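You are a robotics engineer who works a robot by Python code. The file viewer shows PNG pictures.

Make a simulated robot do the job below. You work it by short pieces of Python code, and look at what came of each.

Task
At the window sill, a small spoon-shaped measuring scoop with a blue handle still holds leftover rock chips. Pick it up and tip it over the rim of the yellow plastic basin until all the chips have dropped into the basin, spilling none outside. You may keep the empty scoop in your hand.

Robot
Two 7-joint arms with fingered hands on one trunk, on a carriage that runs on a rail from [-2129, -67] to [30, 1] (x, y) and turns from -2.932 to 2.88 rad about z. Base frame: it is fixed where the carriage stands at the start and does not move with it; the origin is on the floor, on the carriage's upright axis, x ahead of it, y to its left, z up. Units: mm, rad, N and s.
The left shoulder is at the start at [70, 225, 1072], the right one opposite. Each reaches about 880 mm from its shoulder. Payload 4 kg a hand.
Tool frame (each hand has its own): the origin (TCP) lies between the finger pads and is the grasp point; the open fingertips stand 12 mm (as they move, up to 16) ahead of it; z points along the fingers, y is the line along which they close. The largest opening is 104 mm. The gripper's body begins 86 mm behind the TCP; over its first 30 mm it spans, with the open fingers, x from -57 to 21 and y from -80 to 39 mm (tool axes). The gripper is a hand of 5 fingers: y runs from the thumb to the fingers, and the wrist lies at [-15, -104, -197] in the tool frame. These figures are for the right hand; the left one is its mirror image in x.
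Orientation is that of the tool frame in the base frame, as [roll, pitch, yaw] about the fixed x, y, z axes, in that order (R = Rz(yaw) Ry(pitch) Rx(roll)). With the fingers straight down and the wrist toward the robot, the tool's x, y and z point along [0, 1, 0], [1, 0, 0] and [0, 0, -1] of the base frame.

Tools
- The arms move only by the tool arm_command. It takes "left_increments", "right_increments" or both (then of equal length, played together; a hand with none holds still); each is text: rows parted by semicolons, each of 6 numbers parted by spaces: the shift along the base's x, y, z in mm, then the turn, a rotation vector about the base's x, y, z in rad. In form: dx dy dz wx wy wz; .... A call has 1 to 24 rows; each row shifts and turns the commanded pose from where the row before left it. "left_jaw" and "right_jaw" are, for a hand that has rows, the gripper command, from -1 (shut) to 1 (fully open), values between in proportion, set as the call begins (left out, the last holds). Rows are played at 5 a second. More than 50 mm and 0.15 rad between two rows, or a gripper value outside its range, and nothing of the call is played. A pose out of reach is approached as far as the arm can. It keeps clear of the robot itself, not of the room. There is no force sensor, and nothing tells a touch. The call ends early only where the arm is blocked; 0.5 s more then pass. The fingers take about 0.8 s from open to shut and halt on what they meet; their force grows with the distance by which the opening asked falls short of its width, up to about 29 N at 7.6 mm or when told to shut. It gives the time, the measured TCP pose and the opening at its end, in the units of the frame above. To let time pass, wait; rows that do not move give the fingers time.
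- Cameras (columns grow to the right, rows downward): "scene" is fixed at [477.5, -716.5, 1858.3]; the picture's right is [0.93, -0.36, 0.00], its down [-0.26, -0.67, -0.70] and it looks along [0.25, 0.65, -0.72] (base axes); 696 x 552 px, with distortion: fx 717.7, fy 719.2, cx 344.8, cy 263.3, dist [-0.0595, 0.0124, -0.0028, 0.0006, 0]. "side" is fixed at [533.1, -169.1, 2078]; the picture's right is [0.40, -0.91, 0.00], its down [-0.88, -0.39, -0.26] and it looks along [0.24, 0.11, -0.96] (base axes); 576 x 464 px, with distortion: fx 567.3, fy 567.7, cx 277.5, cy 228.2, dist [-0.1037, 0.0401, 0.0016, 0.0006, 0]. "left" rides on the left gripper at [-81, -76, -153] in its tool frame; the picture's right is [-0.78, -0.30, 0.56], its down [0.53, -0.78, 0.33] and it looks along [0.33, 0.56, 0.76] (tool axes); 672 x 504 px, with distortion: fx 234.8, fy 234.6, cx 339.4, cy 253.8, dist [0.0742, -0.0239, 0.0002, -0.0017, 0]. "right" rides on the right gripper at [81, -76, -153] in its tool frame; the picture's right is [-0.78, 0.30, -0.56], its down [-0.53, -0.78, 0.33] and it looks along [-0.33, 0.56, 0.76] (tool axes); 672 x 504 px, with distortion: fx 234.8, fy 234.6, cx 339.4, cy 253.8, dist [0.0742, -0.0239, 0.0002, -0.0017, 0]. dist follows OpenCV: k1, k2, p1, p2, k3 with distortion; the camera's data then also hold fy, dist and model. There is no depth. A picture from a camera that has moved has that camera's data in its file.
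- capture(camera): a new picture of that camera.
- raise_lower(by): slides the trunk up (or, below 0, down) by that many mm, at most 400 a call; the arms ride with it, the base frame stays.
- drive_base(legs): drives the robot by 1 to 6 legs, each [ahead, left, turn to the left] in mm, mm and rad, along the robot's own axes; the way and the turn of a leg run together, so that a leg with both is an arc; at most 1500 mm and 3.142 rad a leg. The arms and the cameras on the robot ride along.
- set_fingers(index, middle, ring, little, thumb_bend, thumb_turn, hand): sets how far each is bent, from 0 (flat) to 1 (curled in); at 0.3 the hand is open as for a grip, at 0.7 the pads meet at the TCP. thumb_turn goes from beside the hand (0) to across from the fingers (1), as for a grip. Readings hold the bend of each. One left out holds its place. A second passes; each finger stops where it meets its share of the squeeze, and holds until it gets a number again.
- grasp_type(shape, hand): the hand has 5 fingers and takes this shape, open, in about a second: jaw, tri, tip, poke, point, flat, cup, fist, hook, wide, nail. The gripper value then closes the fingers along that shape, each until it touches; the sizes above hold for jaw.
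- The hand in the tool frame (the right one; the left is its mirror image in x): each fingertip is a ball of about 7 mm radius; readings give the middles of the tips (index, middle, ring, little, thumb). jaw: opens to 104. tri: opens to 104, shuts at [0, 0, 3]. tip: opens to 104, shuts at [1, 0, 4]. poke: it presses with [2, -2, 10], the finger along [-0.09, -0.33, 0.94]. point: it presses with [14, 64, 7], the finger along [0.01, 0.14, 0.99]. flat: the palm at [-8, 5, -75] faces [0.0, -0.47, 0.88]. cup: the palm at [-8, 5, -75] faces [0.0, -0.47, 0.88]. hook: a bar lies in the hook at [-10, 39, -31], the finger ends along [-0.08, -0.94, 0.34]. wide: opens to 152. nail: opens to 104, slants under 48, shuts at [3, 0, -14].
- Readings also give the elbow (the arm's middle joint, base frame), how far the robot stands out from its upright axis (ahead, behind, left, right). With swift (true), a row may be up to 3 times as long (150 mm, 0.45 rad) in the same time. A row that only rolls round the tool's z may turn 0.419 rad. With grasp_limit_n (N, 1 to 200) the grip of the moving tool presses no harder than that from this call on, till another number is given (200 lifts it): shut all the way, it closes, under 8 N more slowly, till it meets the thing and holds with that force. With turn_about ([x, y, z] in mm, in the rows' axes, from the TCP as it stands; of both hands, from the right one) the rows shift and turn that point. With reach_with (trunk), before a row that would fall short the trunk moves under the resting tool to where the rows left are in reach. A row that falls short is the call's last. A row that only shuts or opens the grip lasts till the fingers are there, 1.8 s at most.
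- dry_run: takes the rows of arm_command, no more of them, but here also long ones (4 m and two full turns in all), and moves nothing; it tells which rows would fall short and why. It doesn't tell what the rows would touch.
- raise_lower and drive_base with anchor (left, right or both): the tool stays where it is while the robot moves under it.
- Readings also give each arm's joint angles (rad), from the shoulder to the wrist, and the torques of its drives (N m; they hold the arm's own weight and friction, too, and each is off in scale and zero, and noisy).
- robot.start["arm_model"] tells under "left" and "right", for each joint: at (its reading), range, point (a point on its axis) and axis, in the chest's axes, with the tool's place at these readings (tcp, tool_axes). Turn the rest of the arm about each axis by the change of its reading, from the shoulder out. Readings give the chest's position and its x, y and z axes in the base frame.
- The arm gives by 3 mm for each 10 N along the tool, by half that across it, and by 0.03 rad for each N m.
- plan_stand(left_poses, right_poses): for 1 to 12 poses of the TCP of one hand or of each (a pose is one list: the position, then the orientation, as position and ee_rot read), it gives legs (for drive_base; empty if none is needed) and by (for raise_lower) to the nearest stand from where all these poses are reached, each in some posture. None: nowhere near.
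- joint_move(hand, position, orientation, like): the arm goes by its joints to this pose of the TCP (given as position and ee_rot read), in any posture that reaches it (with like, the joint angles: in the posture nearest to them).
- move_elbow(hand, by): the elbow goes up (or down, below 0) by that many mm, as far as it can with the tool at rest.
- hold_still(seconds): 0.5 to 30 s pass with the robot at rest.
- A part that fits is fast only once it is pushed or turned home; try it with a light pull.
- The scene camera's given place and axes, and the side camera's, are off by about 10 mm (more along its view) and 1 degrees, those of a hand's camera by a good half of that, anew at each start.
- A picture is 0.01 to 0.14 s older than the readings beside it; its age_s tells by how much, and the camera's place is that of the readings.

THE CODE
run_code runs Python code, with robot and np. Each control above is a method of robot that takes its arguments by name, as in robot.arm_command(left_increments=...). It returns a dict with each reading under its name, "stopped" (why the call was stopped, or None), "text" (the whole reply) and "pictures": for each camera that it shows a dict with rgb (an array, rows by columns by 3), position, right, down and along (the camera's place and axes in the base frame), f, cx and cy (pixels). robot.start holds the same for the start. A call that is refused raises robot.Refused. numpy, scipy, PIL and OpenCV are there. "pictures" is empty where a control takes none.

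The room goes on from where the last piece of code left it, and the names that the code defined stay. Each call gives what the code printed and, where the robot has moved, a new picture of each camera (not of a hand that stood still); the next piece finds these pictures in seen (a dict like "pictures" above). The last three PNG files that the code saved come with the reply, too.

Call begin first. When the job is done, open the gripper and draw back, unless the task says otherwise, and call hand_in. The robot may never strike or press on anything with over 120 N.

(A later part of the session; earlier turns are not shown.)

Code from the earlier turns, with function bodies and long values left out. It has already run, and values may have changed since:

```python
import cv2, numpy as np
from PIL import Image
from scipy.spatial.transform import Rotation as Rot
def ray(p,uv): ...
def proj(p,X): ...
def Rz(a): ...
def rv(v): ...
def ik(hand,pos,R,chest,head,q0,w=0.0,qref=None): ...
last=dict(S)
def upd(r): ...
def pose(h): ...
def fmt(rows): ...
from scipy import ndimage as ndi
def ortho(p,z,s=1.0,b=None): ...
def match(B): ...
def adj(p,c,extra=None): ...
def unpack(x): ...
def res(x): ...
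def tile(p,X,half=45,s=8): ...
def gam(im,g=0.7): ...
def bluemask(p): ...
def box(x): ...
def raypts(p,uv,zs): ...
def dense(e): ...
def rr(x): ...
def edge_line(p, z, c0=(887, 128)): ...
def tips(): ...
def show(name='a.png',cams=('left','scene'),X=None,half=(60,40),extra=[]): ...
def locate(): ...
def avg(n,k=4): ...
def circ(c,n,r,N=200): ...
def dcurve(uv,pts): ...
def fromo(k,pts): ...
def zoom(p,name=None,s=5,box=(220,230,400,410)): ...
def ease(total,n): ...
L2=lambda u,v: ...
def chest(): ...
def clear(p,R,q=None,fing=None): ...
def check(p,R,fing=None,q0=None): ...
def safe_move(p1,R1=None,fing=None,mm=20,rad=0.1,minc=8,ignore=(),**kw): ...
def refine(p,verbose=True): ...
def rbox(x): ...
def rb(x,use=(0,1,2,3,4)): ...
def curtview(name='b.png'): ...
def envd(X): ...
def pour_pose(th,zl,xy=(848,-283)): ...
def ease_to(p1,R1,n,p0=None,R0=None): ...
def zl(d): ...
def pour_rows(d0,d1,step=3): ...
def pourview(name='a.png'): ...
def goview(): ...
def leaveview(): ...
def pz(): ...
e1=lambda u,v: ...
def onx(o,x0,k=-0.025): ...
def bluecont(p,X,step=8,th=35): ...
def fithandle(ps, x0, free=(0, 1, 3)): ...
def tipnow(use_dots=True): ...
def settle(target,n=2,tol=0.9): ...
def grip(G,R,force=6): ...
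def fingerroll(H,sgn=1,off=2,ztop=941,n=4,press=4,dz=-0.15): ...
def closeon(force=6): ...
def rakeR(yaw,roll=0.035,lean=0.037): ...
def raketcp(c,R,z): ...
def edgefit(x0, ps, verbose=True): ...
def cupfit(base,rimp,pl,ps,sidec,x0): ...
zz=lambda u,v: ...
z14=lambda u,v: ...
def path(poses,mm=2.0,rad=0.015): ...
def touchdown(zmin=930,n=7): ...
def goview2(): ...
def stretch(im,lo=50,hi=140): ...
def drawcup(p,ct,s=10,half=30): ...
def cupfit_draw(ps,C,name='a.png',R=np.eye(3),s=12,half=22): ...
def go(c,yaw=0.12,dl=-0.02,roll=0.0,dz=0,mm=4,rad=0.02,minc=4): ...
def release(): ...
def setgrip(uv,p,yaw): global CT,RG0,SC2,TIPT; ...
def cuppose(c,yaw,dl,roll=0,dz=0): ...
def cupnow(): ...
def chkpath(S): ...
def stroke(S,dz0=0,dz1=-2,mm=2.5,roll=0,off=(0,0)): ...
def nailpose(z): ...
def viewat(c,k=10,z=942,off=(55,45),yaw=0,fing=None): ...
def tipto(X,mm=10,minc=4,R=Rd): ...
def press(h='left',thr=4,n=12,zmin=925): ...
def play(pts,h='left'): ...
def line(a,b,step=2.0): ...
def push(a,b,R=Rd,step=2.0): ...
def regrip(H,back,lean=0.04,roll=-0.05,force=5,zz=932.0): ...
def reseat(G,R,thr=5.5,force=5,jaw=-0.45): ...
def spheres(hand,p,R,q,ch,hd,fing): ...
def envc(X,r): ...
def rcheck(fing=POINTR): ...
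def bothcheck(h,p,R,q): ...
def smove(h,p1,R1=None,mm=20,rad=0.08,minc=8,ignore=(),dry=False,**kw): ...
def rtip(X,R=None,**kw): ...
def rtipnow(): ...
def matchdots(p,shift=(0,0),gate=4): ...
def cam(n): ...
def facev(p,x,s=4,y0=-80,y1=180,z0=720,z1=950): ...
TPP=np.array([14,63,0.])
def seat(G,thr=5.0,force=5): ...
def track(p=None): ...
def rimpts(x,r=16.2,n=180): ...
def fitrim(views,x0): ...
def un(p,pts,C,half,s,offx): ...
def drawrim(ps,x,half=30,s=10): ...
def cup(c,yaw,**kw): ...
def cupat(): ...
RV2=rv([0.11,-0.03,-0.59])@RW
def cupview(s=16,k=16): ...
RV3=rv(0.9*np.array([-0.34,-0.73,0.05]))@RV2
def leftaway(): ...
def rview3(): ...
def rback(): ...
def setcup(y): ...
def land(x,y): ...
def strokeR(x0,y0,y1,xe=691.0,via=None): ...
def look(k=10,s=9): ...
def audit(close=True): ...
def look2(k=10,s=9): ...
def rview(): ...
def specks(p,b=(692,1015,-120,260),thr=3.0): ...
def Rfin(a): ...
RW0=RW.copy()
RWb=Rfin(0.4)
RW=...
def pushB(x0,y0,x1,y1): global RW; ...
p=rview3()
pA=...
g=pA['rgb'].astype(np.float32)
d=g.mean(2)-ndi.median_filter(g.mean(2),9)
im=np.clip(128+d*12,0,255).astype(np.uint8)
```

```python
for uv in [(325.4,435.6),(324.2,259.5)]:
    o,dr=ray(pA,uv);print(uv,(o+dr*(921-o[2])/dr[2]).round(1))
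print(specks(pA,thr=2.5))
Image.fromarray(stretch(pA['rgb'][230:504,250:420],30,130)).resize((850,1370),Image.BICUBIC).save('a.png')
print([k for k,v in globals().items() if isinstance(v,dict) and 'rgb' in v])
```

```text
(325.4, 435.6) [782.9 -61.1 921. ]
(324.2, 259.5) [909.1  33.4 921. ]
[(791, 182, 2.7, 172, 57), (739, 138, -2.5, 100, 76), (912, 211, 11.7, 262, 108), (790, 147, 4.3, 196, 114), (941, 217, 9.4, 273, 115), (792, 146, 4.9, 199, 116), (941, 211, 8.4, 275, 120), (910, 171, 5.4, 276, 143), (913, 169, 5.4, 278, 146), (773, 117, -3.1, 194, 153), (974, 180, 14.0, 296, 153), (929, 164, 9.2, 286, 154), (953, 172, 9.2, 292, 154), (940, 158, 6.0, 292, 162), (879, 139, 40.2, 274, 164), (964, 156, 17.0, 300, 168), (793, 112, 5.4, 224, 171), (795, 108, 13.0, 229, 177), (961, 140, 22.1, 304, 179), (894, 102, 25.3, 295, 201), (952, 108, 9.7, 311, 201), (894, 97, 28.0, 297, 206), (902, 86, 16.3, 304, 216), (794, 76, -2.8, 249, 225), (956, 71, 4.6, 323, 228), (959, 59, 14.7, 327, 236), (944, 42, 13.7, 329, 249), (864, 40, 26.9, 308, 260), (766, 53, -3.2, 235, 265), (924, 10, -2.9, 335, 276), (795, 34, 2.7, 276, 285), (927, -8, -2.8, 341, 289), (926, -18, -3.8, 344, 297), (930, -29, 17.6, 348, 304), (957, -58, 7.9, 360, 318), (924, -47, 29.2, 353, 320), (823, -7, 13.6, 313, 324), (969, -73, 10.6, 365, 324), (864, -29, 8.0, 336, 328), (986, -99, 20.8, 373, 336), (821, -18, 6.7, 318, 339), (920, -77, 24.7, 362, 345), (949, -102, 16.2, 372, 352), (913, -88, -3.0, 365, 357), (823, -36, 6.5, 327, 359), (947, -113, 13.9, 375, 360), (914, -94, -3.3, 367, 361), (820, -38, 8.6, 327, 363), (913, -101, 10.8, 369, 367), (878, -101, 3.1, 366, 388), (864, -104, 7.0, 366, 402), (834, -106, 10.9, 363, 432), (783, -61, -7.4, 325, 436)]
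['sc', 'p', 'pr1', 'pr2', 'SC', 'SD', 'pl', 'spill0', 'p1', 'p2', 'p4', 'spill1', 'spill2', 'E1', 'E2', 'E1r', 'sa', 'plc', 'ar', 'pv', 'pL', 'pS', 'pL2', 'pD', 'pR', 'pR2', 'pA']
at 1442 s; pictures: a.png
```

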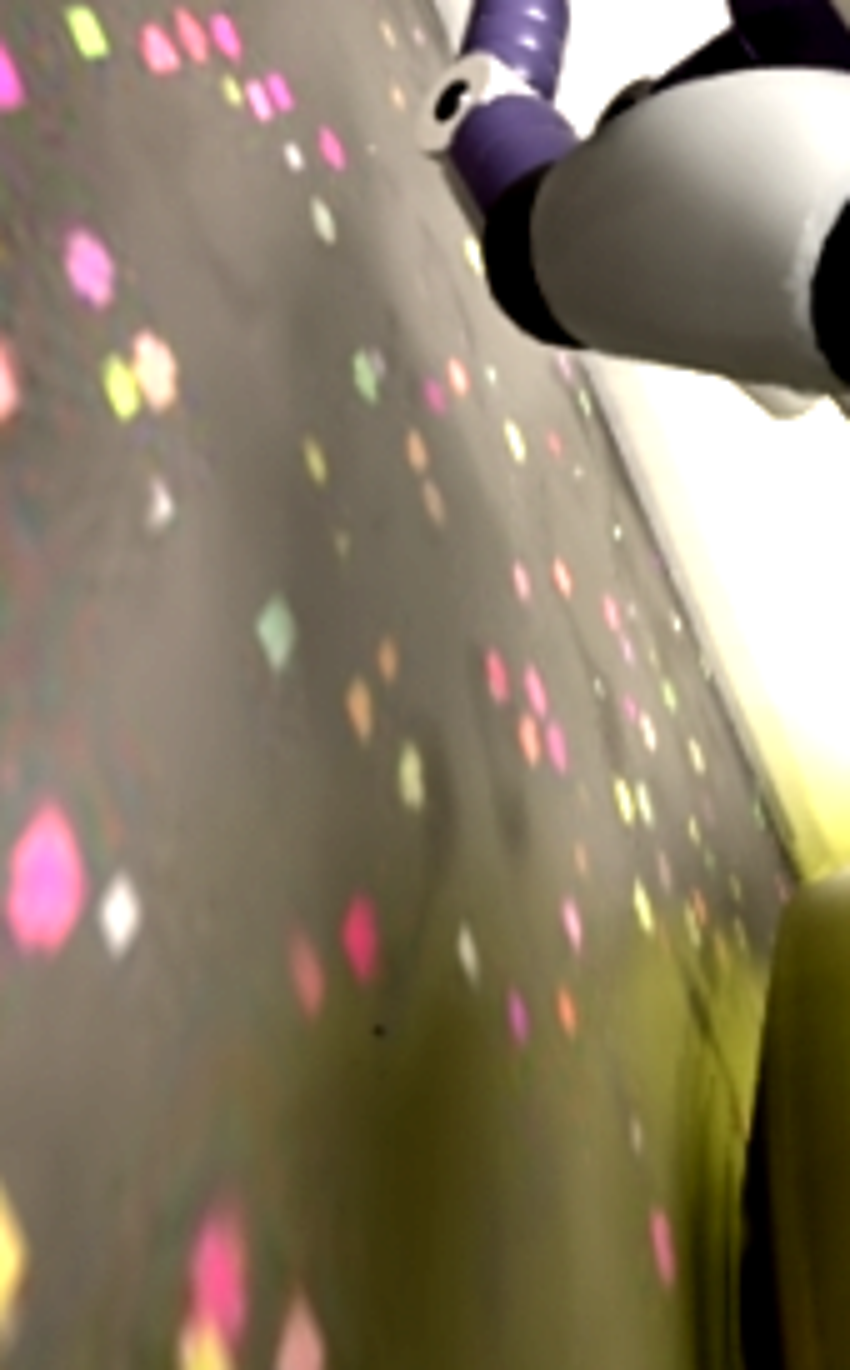

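```python
for k in ['pv','pL','pS','pL2','pD','pR','pR2','p','pA']:
    q=globals()[k];print(k,np.round(q['position']),q['rgb'].shape,[proj(q,X)[0].round(0) for X in ([783,-61,921],[909,33,921])])
def crop(q,X,r=14,s=12):
    u,v=proj(q,X)[0];u=int(round(u));v=int(round(v))
    im=np.pad(q['rgb'],((60,60),(60,60),(0,0)))
    if not(0<=u<q['rgb'].shape[1] and 0<=v<q['rgb'].shape[0]): return np.zeros((2*r*s,2*r*s,3),np.uint8)
    c=im[v+60-r:v+60+r,u+60-r:u+60+r]
    return np.array(Image.fromarray(stretch(c,20,130)).resize((2*r*s,2*r*s),Image.BICUBIC))
ks=['pL2','pD','pR','pR2','pA']
Image.fromarray(np.vstack([np.hstack([crop(globals()[k],X) for k in ks]) for X in ([783,-61,921],[909,33,921],[867,0,921])])).save('a.png')
```

```text
pv [ 693.  -15. 1104.] (504, 672, 3) [array([495., 209.]), array([341., 187.])]
pL [ 550.  154. 1027.] (504, 672, 3) [array([167., 317.]), array([ 92., 485.])]
pS [ 479. -716. 1857.] (552, 696, 3) [array([371., 351.]), array([418., 292.])]
pL2 [ 778.  -73. 1085.] (504, 672, 3) [array([491., 358.]), array([321., 246.])]
pD [ 528. -169. 2072.] (464, 576, 3) [array([278., 241.]), array([262., 172.])]
pR [ 657.   43. 1003.] (504, 672, 3) [array([329., 436.]), array([327., 260.])]
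pR2 [ 679.   11. 1107.] (504, 672, 3) [array([377., 363.]), array([385., 224.])]
p [ 656.   42. 1003.] (504, 672, 3) [array([325., 435.]), array([324., 260.])]
pA [ 657.   42. 1003.] (504, 672, 3) [array([325., 435.]), array([324., 260.])]
at 1442 s; pictures: a.png
```

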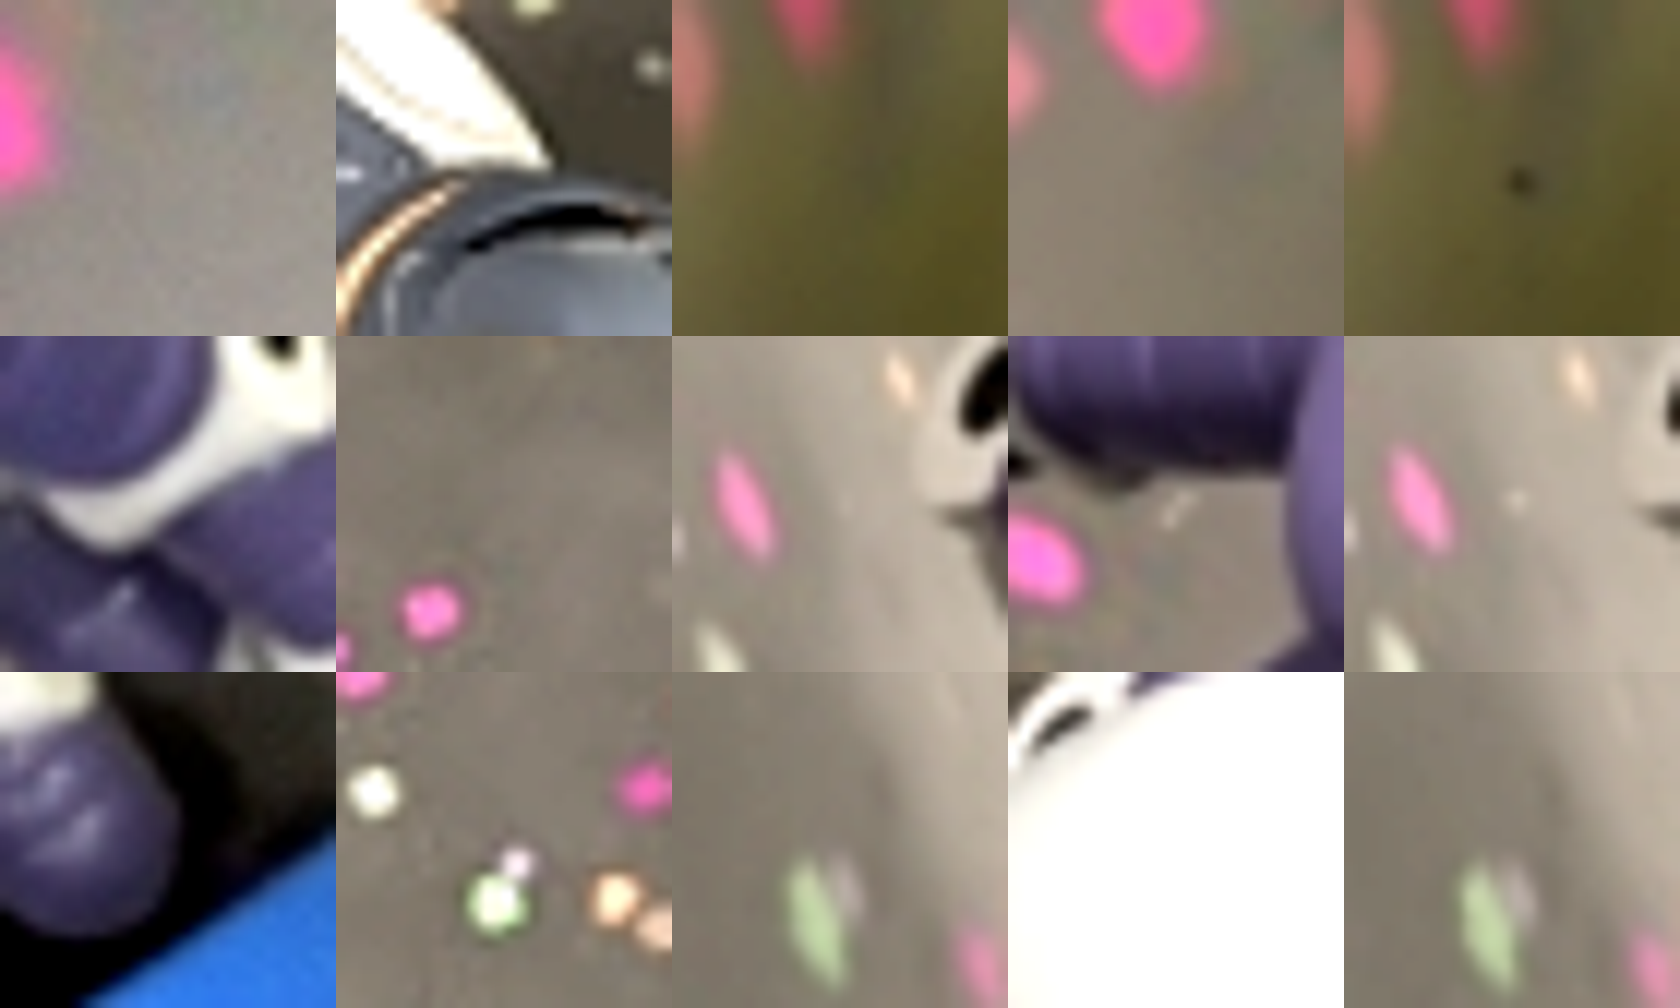

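```python
ch,hd=chest();q0=np.array(last['right_joint angles'])
for a in [0.7,0.9,1.1,1.3]:
  for tilt in [0,0.2]:
    R=rv(np.array([-tilt,0,0]))@Rfin(a)
    for X in [(791,-65,924),(740,-40,924)]:
        p=np.array(X,float)-R@TPP;q,e=ik('right',p,R,ch,hd,q0)
        print(a,tilt,X,round(e,1),q.round(2),{k:round(v) for k,v in bothcheck('right',p,R,q).items()})
```

```text
0.7 0 (791, -65, 924) 0.0 [ 1.53  0.24 -1.3   0.97  1.31 -1.23  0.24] {'sill': -6, 'wall': 230, 'curt': 242, 'basin': -14, 'cyl': 82, 'reg': 133, 'LR': 231}
0.7 0 (740, -40, 924) 0.0 [ 1.55  0.33 -1.39  1.27  1.31 -1.23  0.47] {'sill': -6, 'wall': 280, 'curt': 243, 'basin': 37, 'cyl': 65, 'reg': 111, 'LR': 201}
0.7 0.2 (791, -65, 924) 0.0 [ 1.61  0.15 -1.42  0.91  1.26 -1.31  0.24] {'sill': -6, 'wall': 229, 'curt': 232, 'basin': 3, 'cyl': 103, 'reg': 135, 'LR': 197}
0.7 0.2 (740, -40, 924) 0.0 [ 1.61  0.23 -1.45  1.2   1.24 -1.36  0.46] {'sill': -6, 'wall': 279, 'curt': 235, 'basin': 50, 'cyl': 84, 'reg': 115, 'LR': 165}
0.9 0 (791, -65, 924) 0.0 [ 1.56  0.22 -1.37  1.04  1.22 -1.26  0.54] {'sill': -6, 'wall': 232, 'curt': 234, 'basin': 1, 'cyl': 84, 'reg': 129, 'LR': 202}
0.9 0 (740, -40, 924) 0.0 [ 1.58  0.3  -1.44  1.31  1.21 -1.29  0.75] {'sill': -6, 'wall': 282, 'curt': 242, 'basin': 48, 'cyl': 70, 'reg': 110, 'LR': 170}
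0.9 0.2 (791, -65, 924) 0.0 [ 1.61  0.13 -1.44  0.97  1.13 -1.37  0.52] {'sill': -6, 'wall': 232, 'curt': 211, 'basin': 14, 'cyl': 108, 'reg': 140, 'LR': 168}
0.9 0.2 (740, -40, 924) 0.0 [ 1.63  0.19 -1.49  1.24  1.14 -1.43  0.72] {'sill': -6, 'wall': 282, 'curt': 234, 'basin': 60, 'cyl': 93, 'reg': 120, 'LR': 134}
1.1 0 (791, -65, 924) 0.0 [ 1.57  0.18 -1.41  1.06  1.12 -1.34  0.8 ] {'sill': -6, 'wall': 233, 'curt': 206, 'basin': 12, 'cyl': 95, 'reg': 135, 'LR': 177}
1.1 0 (740, -40, 924) 0.0 [ 1.59  0.24 -1.45  1.31  1.12 -1.4   0.99] {'sill': -6, 'wall': 283, 'curt': 233, 'basin': 60, 'cyl': 82, 'reg': 119, 'LR': 142}
1.1 0.2 (791, -65, 924) 0.0 [ 1.63  0.07 -1.5   0.98  1.06 -1.43  0.77] {'sill': -6, 'wall': 232, 'curt': 187, 'basin': 24, 'cyl': 123, 'reg': 150, 'LR': 143}
1.1 0.2 (740, -40, 924) 0.0 [ 1.63  0.13 -1.5   1.23  1.06 -1.53  0.95] {'sill': -6, 'wall': 282, 'curt': 214, 'basin': 71, 'cyl': 108, 'reg': 136, 'LR': 106}
1.3 0 (791, -65, 924) 0.0 [ 1.58  0.1  -1.42  1.01  1.04 -1.44  1.  ] {'sill': -6, 'wall': 233, 'curt': 177, 'basin': 24, 'cyl': 115, 'reg': 151, 'LR': 158}
1.3 0 (740, -40, 924) 0.0 [ 1.59  0.15 -1.45  1.26  1.06 -1.52  1.19] {'sill': -6, 'wall': 283, 'curt': 204, 'basin': 73, 'cyl': 101, 'reg': 137, 'LR': 118}
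1.3 0.2 (791, -65, 924) 0.0 [ 1.61 -0.01 -1.49  0.92  0.97 -1.53  0.96] {'sill': -6, 'wall': 232, 'curt': 160, 'basin': 37, 'cyl': 147, 'reg': 174, 'LR': 127}
1.3 0.2 (740, -40, 924) 0.0 [ 1.62  0.04 -1.51  1.17  0.99 -1.64  1.13] {'sill': -6, 'wall': 282, 'curt': 187, 'basin': 84, 'cyl': 132, 'reg': 159, 'LR': 83}
at 1442 s; pictures: none, as the robot has not moved
```

```python
RWc=rv(np.array([-0.2,0,0]))@Rfin(1.3)
p,R=pose('right')
smove('right',p+[-15,0,18],R,mm=8,minc=10)
rtip([790,-20,965],RWc,dry=True)
rtip([790,-20,965],RWc,mm=10,rad=0.06,minc=15)
rtip([790,-66,945],RWc,mm=8,rad=0.06,minc=12)
print(rtipnow())
pB=avg('right',10)
try: pB=refine(pB)
except Exception as e: print(e)
print([s for s in specks(pB) if s[0]<830 and -100<s[1]<0])
Image.fromarray(stretch(ortho(pB,920.7,8,(690,820,-100,20)),20,140)).save('a.png')
```

```text
{'sill': 35, 'wall': 162, 'curt': 98, 'basin': 72, 'cyl': 129, 'reg': 171, 'LR': 81} 0.0 [ 1.66 -0.16 -1.4   0.74  0.93 -1.58  0.89]
[789.8543 -67.2275 945.7568]
refine 57 0.14 [-1.7977 -0.4904  0.0668  0.0037  0.0012  0.0026]
[(822, -18, 12.2, 300, 173), (734, -43, 3.1, 298, 270)]
at 1449 s; pictures: scene, right, side, a.png
```

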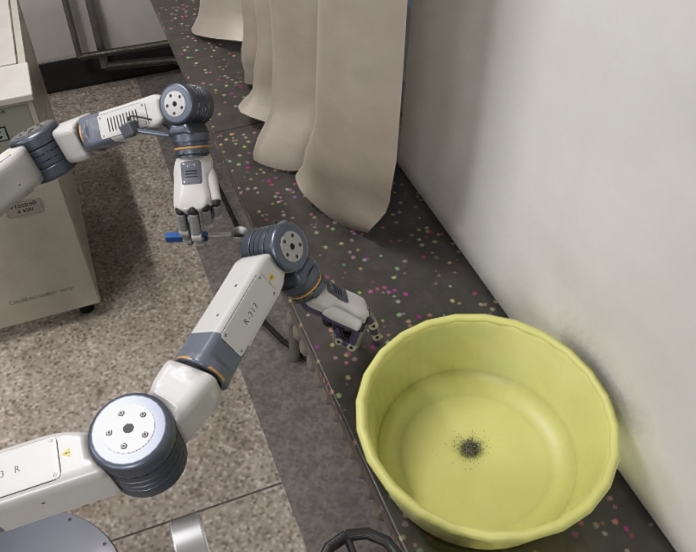

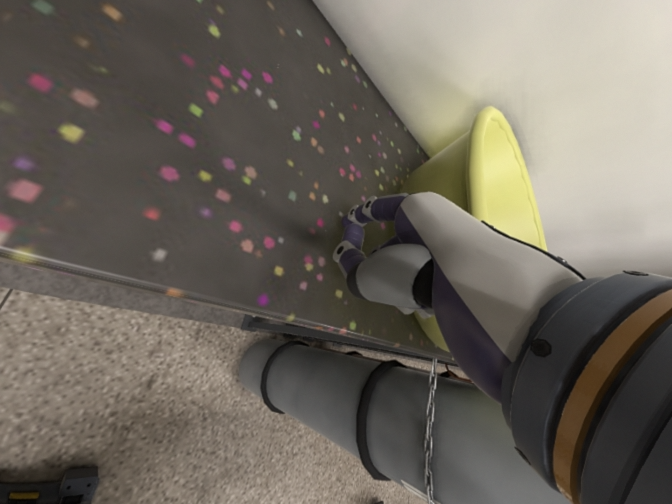

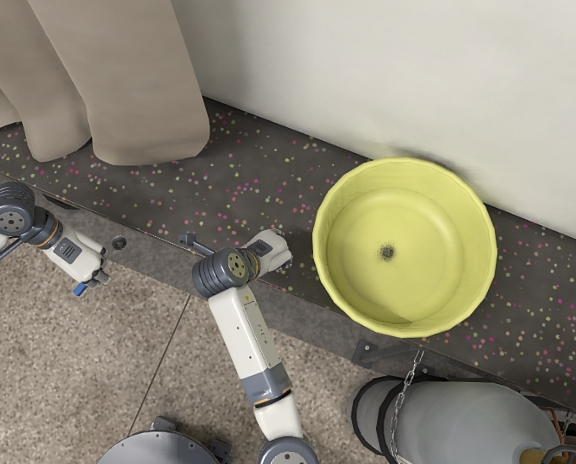

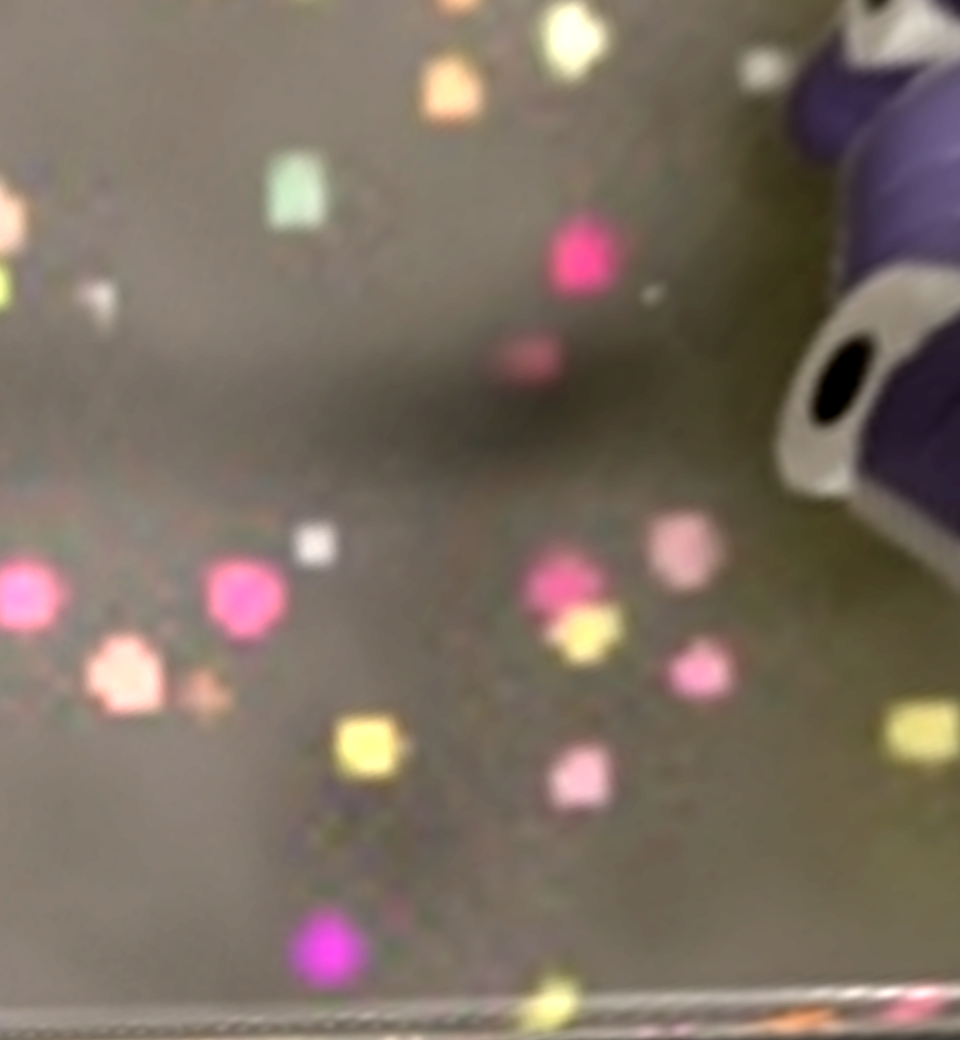

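```python
def pushC(X,ang,L,R=None,back=8.5,step=1.0,lat=0.0):
    global RW
    R=RWc if R is None else R
    d=np.array([-np.cos(ang),np.sin(ang)]);n=np.array([d[1],-d[0]])
    S=np.array(X,float)-back*d+lat*n
    RW=R
    try: T0=land(*S)
    finally: RW=RW0
    t=rtipnow();print('start err',(t[:2]-S).round(1))
    P=line(t[:2],S+d*(L+back-4.5),step);play(P,'right');t=rtipnow();print('end',t.round(1),'lat',round(float((t[:2]-S)@n),1),(last['right_joint torques']-T0)[:3].round(1))
    upd(robot.arm_command(right_increments=fmt([np.r_[-0.5*d,1.5,0,0,0]]*2+[np.r_[-1*d,3.5,0,0,0]]*3+[np.r_[-4*d,2,0,0,0]]*3)))
def lookC(b=(690,820,-100,20),s=8,k=12):
    q=avg('right',k)
    try: q=refine(q,False)
    except Exception as e: print(e)
    Image.fromarray(stretch(ortho(q,920.7,s,b),20,140)).save('a.png');return q
pushC((783.2,-61.3),0.6,20)
pB1=lookC()
```

```text
landed [791.6 -66.7 926.5] [-1.9 -0.1 -0.7]
start err [ 1.4 -0.6]
end [769.5 -52.  924.5] lat -0.1 [-2.5 -1.1  0.1]
at 1463 s; pictures: scene, right, side, a.png
```

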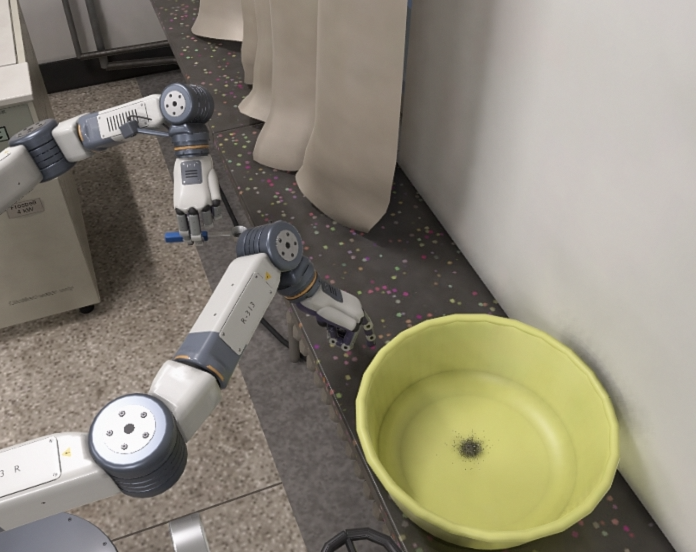

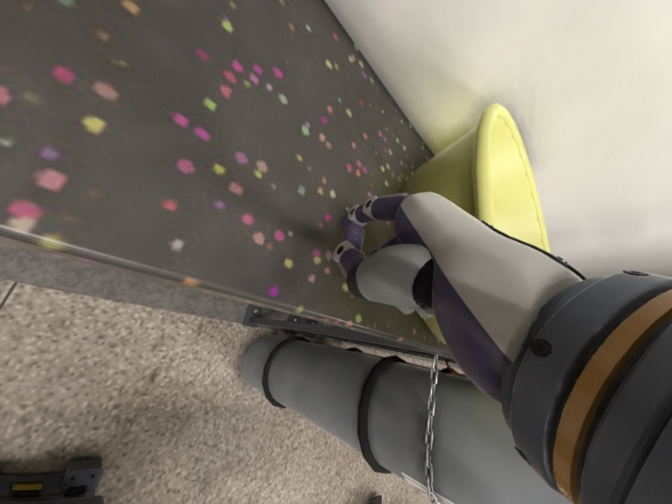

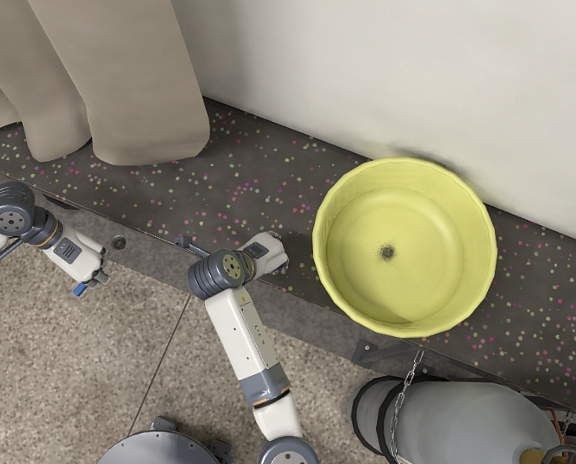

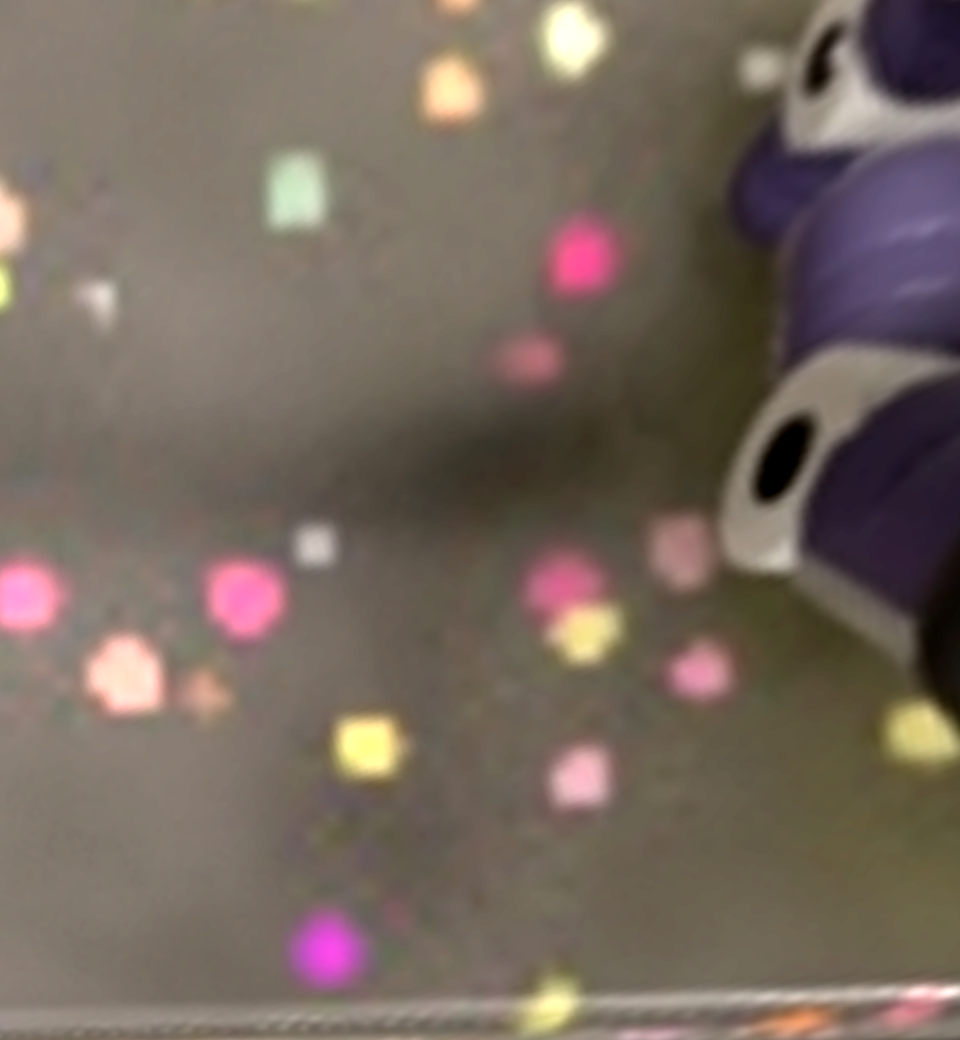

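```python
def hp(q):
    g=q['rgb'].astype(np.float32).mean(2);d=g-ndi.median_filter(g,5)
    bg=ndi.median_filter(g,5);ring=ndi.maximum_filter(bg,5)-ndi.minimum_filter(bg,5)
    return d*(ring<9)
def stackview(qs,b,s):
    out=[]
    for q in qs:
        qq=dict(q);qq['rgb']=np.abs(hp(q)).astype(np.float32);out.append(ortho(qq,920.8,s,b))
    return np.mean(out,0)
def jit(h,offs,k=8):
    qs=[];p0,R0=pose(h)
    for o in offs:
        smove(h,p0+np.array(o,float),R0,mm=8,minc=10)
        q=avg(h,k)
        try: q=refine(q,False)
        except Exception as e: print(e)
        qs.append(q)
    return qs
qs=[pB1]+jit('right',[(8,-3,3),(14,-1,5),(20,5,4),(12,9,3)])
b=(690,900,-130,60);s=5
m=stackview(qs,b,s);base=stretch(ortho(qs[2],920.7,s,b),20,140).astype(np.float32)
o=base*0.6;o[...,0]+=np.clip(m*50,0,255);o[...,1]+=np.clip(m*50,0,255);o[...,2]+=np.clip(m*50,0,255)
Image.fromarray(np.hstack([np.clip(o,0,255),base]).astype(np.uint8)).save('a.png')
```

```text
at 1466 s; pictures: scene, right, side, a.png
```

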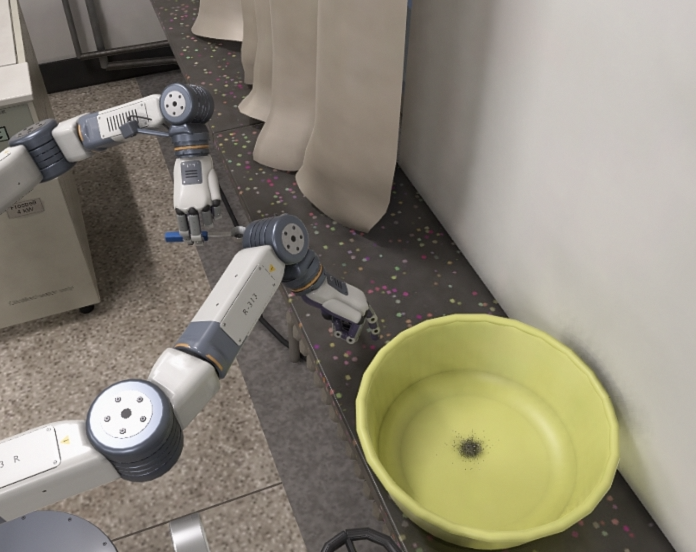

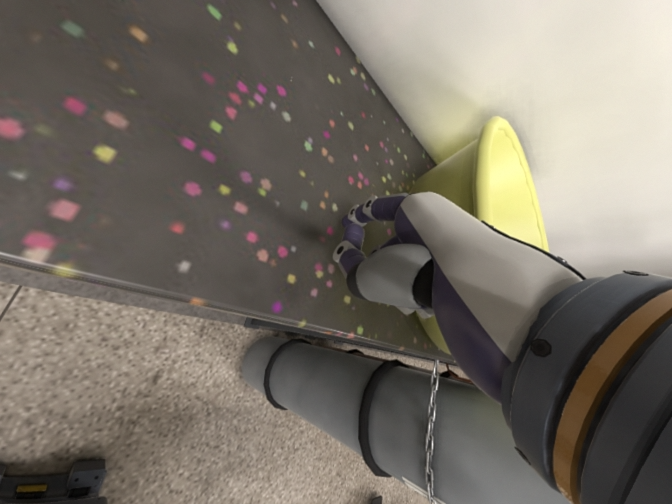

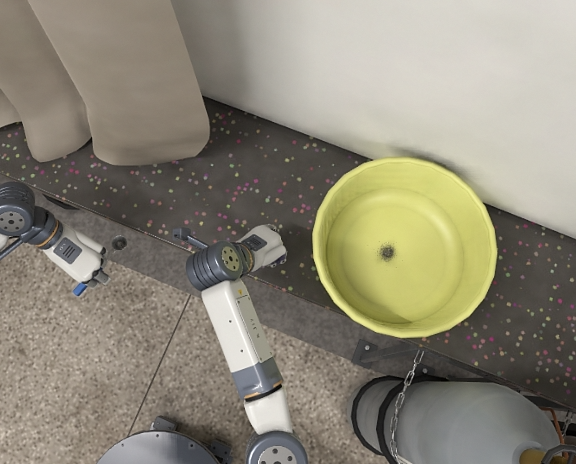

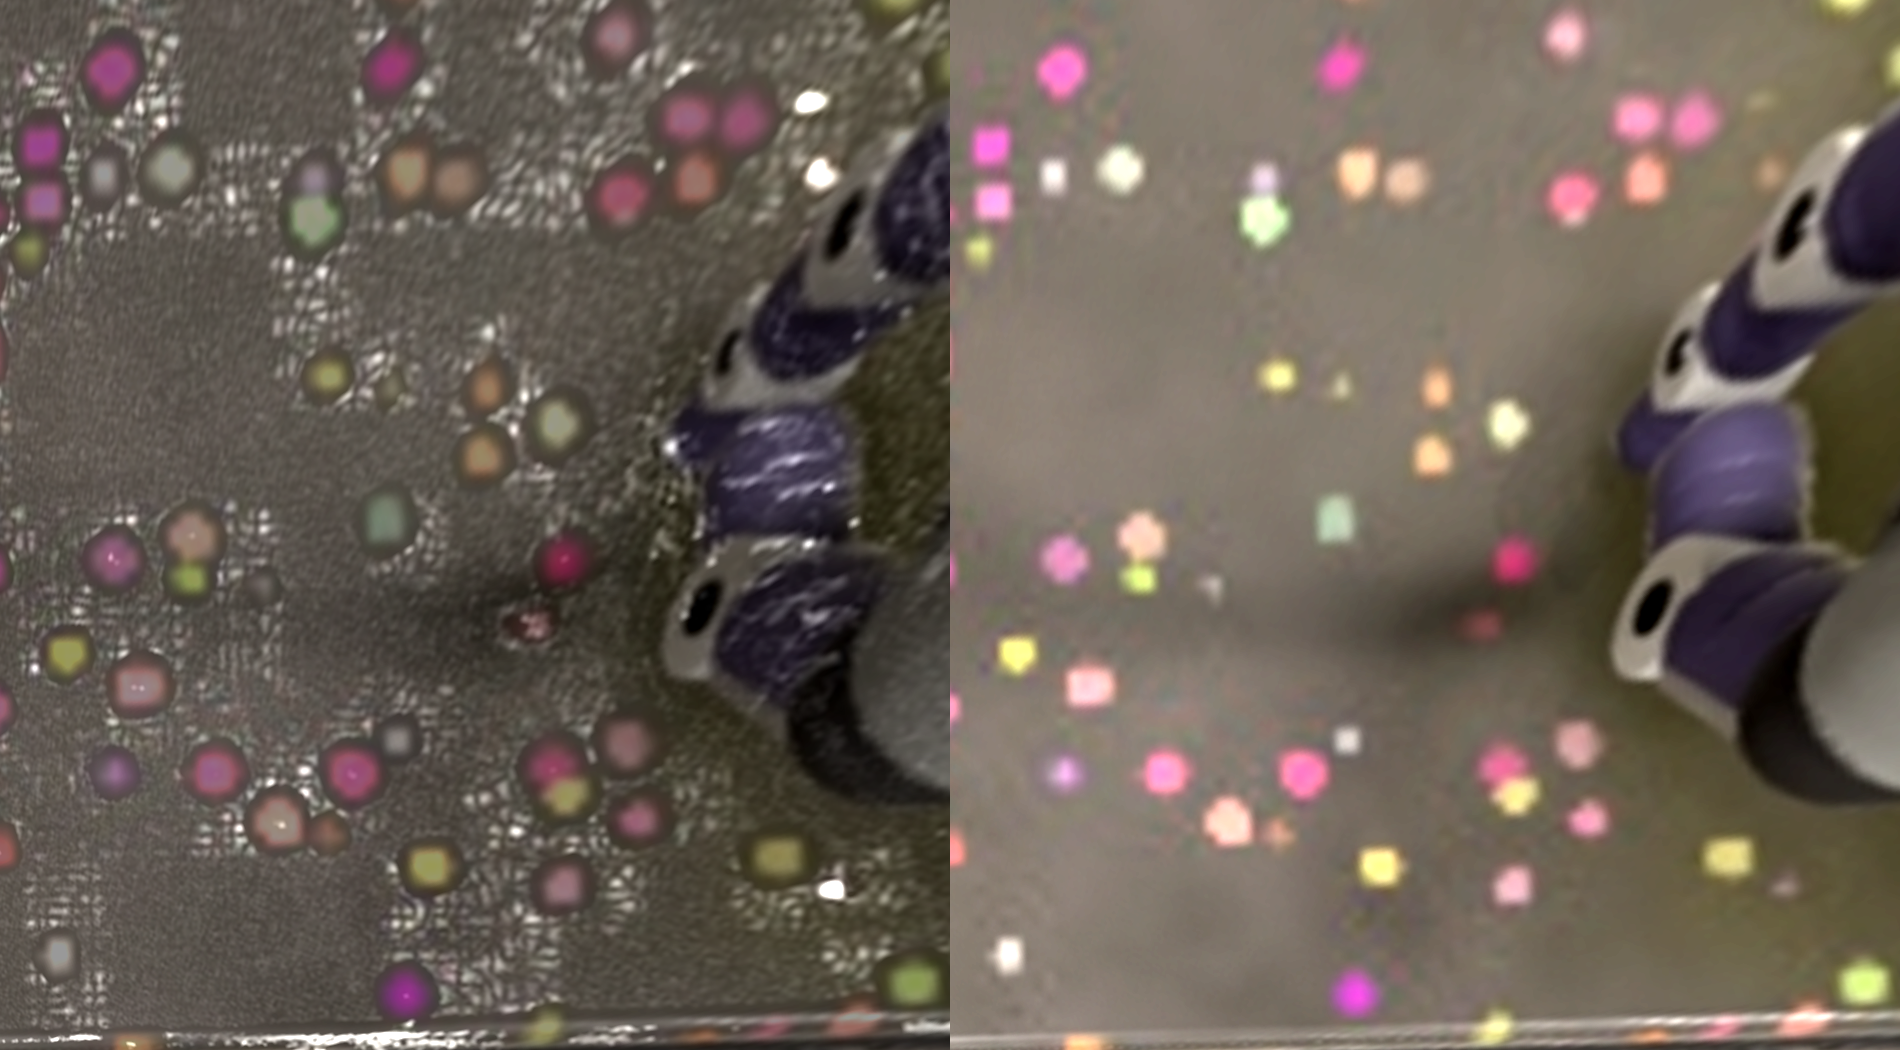

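```python
b=(690,1020,-200,130);s=3
def og(q): return ortho(q,920.7,s,b).astype(np.float32)
A=og(pB)
outs=[]
for q in [qs[1],qs[4]]:
    B=og(q)
    fl=cv2.calcOpticalFlowFarneback(A.mean(2).astype(np.uint8),B.mean(2).astype(np.uint8),None,0.5,2,61,4,7,1.5,0)
    yy,xx=np.mgrid[:A.shape[0],:A.shape[1]].astype(np.float32)
    Bw=cv2.remap(B,xx+fl[...,0],yy+fl[...,1],cv2.INTER_CUBIC)
    D=(Bw-A).mean(2);D=ndi.gaussian_filter(D,1)-ndi.gaussian_filter(D,8)
    outs.append(np.clip(128+D*10,0,255).astype(np.uint8))
Image.fromarray(np.hstack(outs)).save('a.png')
ks=[pB]+qs
Image.fromarray(np.vstack([np.hstack([crop(q,X,r=12,s=12) for q in ks]) for X in ([858,-65,921],[909,33,921],[770,-50,921])])).save('b.png')
```

```text
at 1466 s; pictures: a.png, b.png
```

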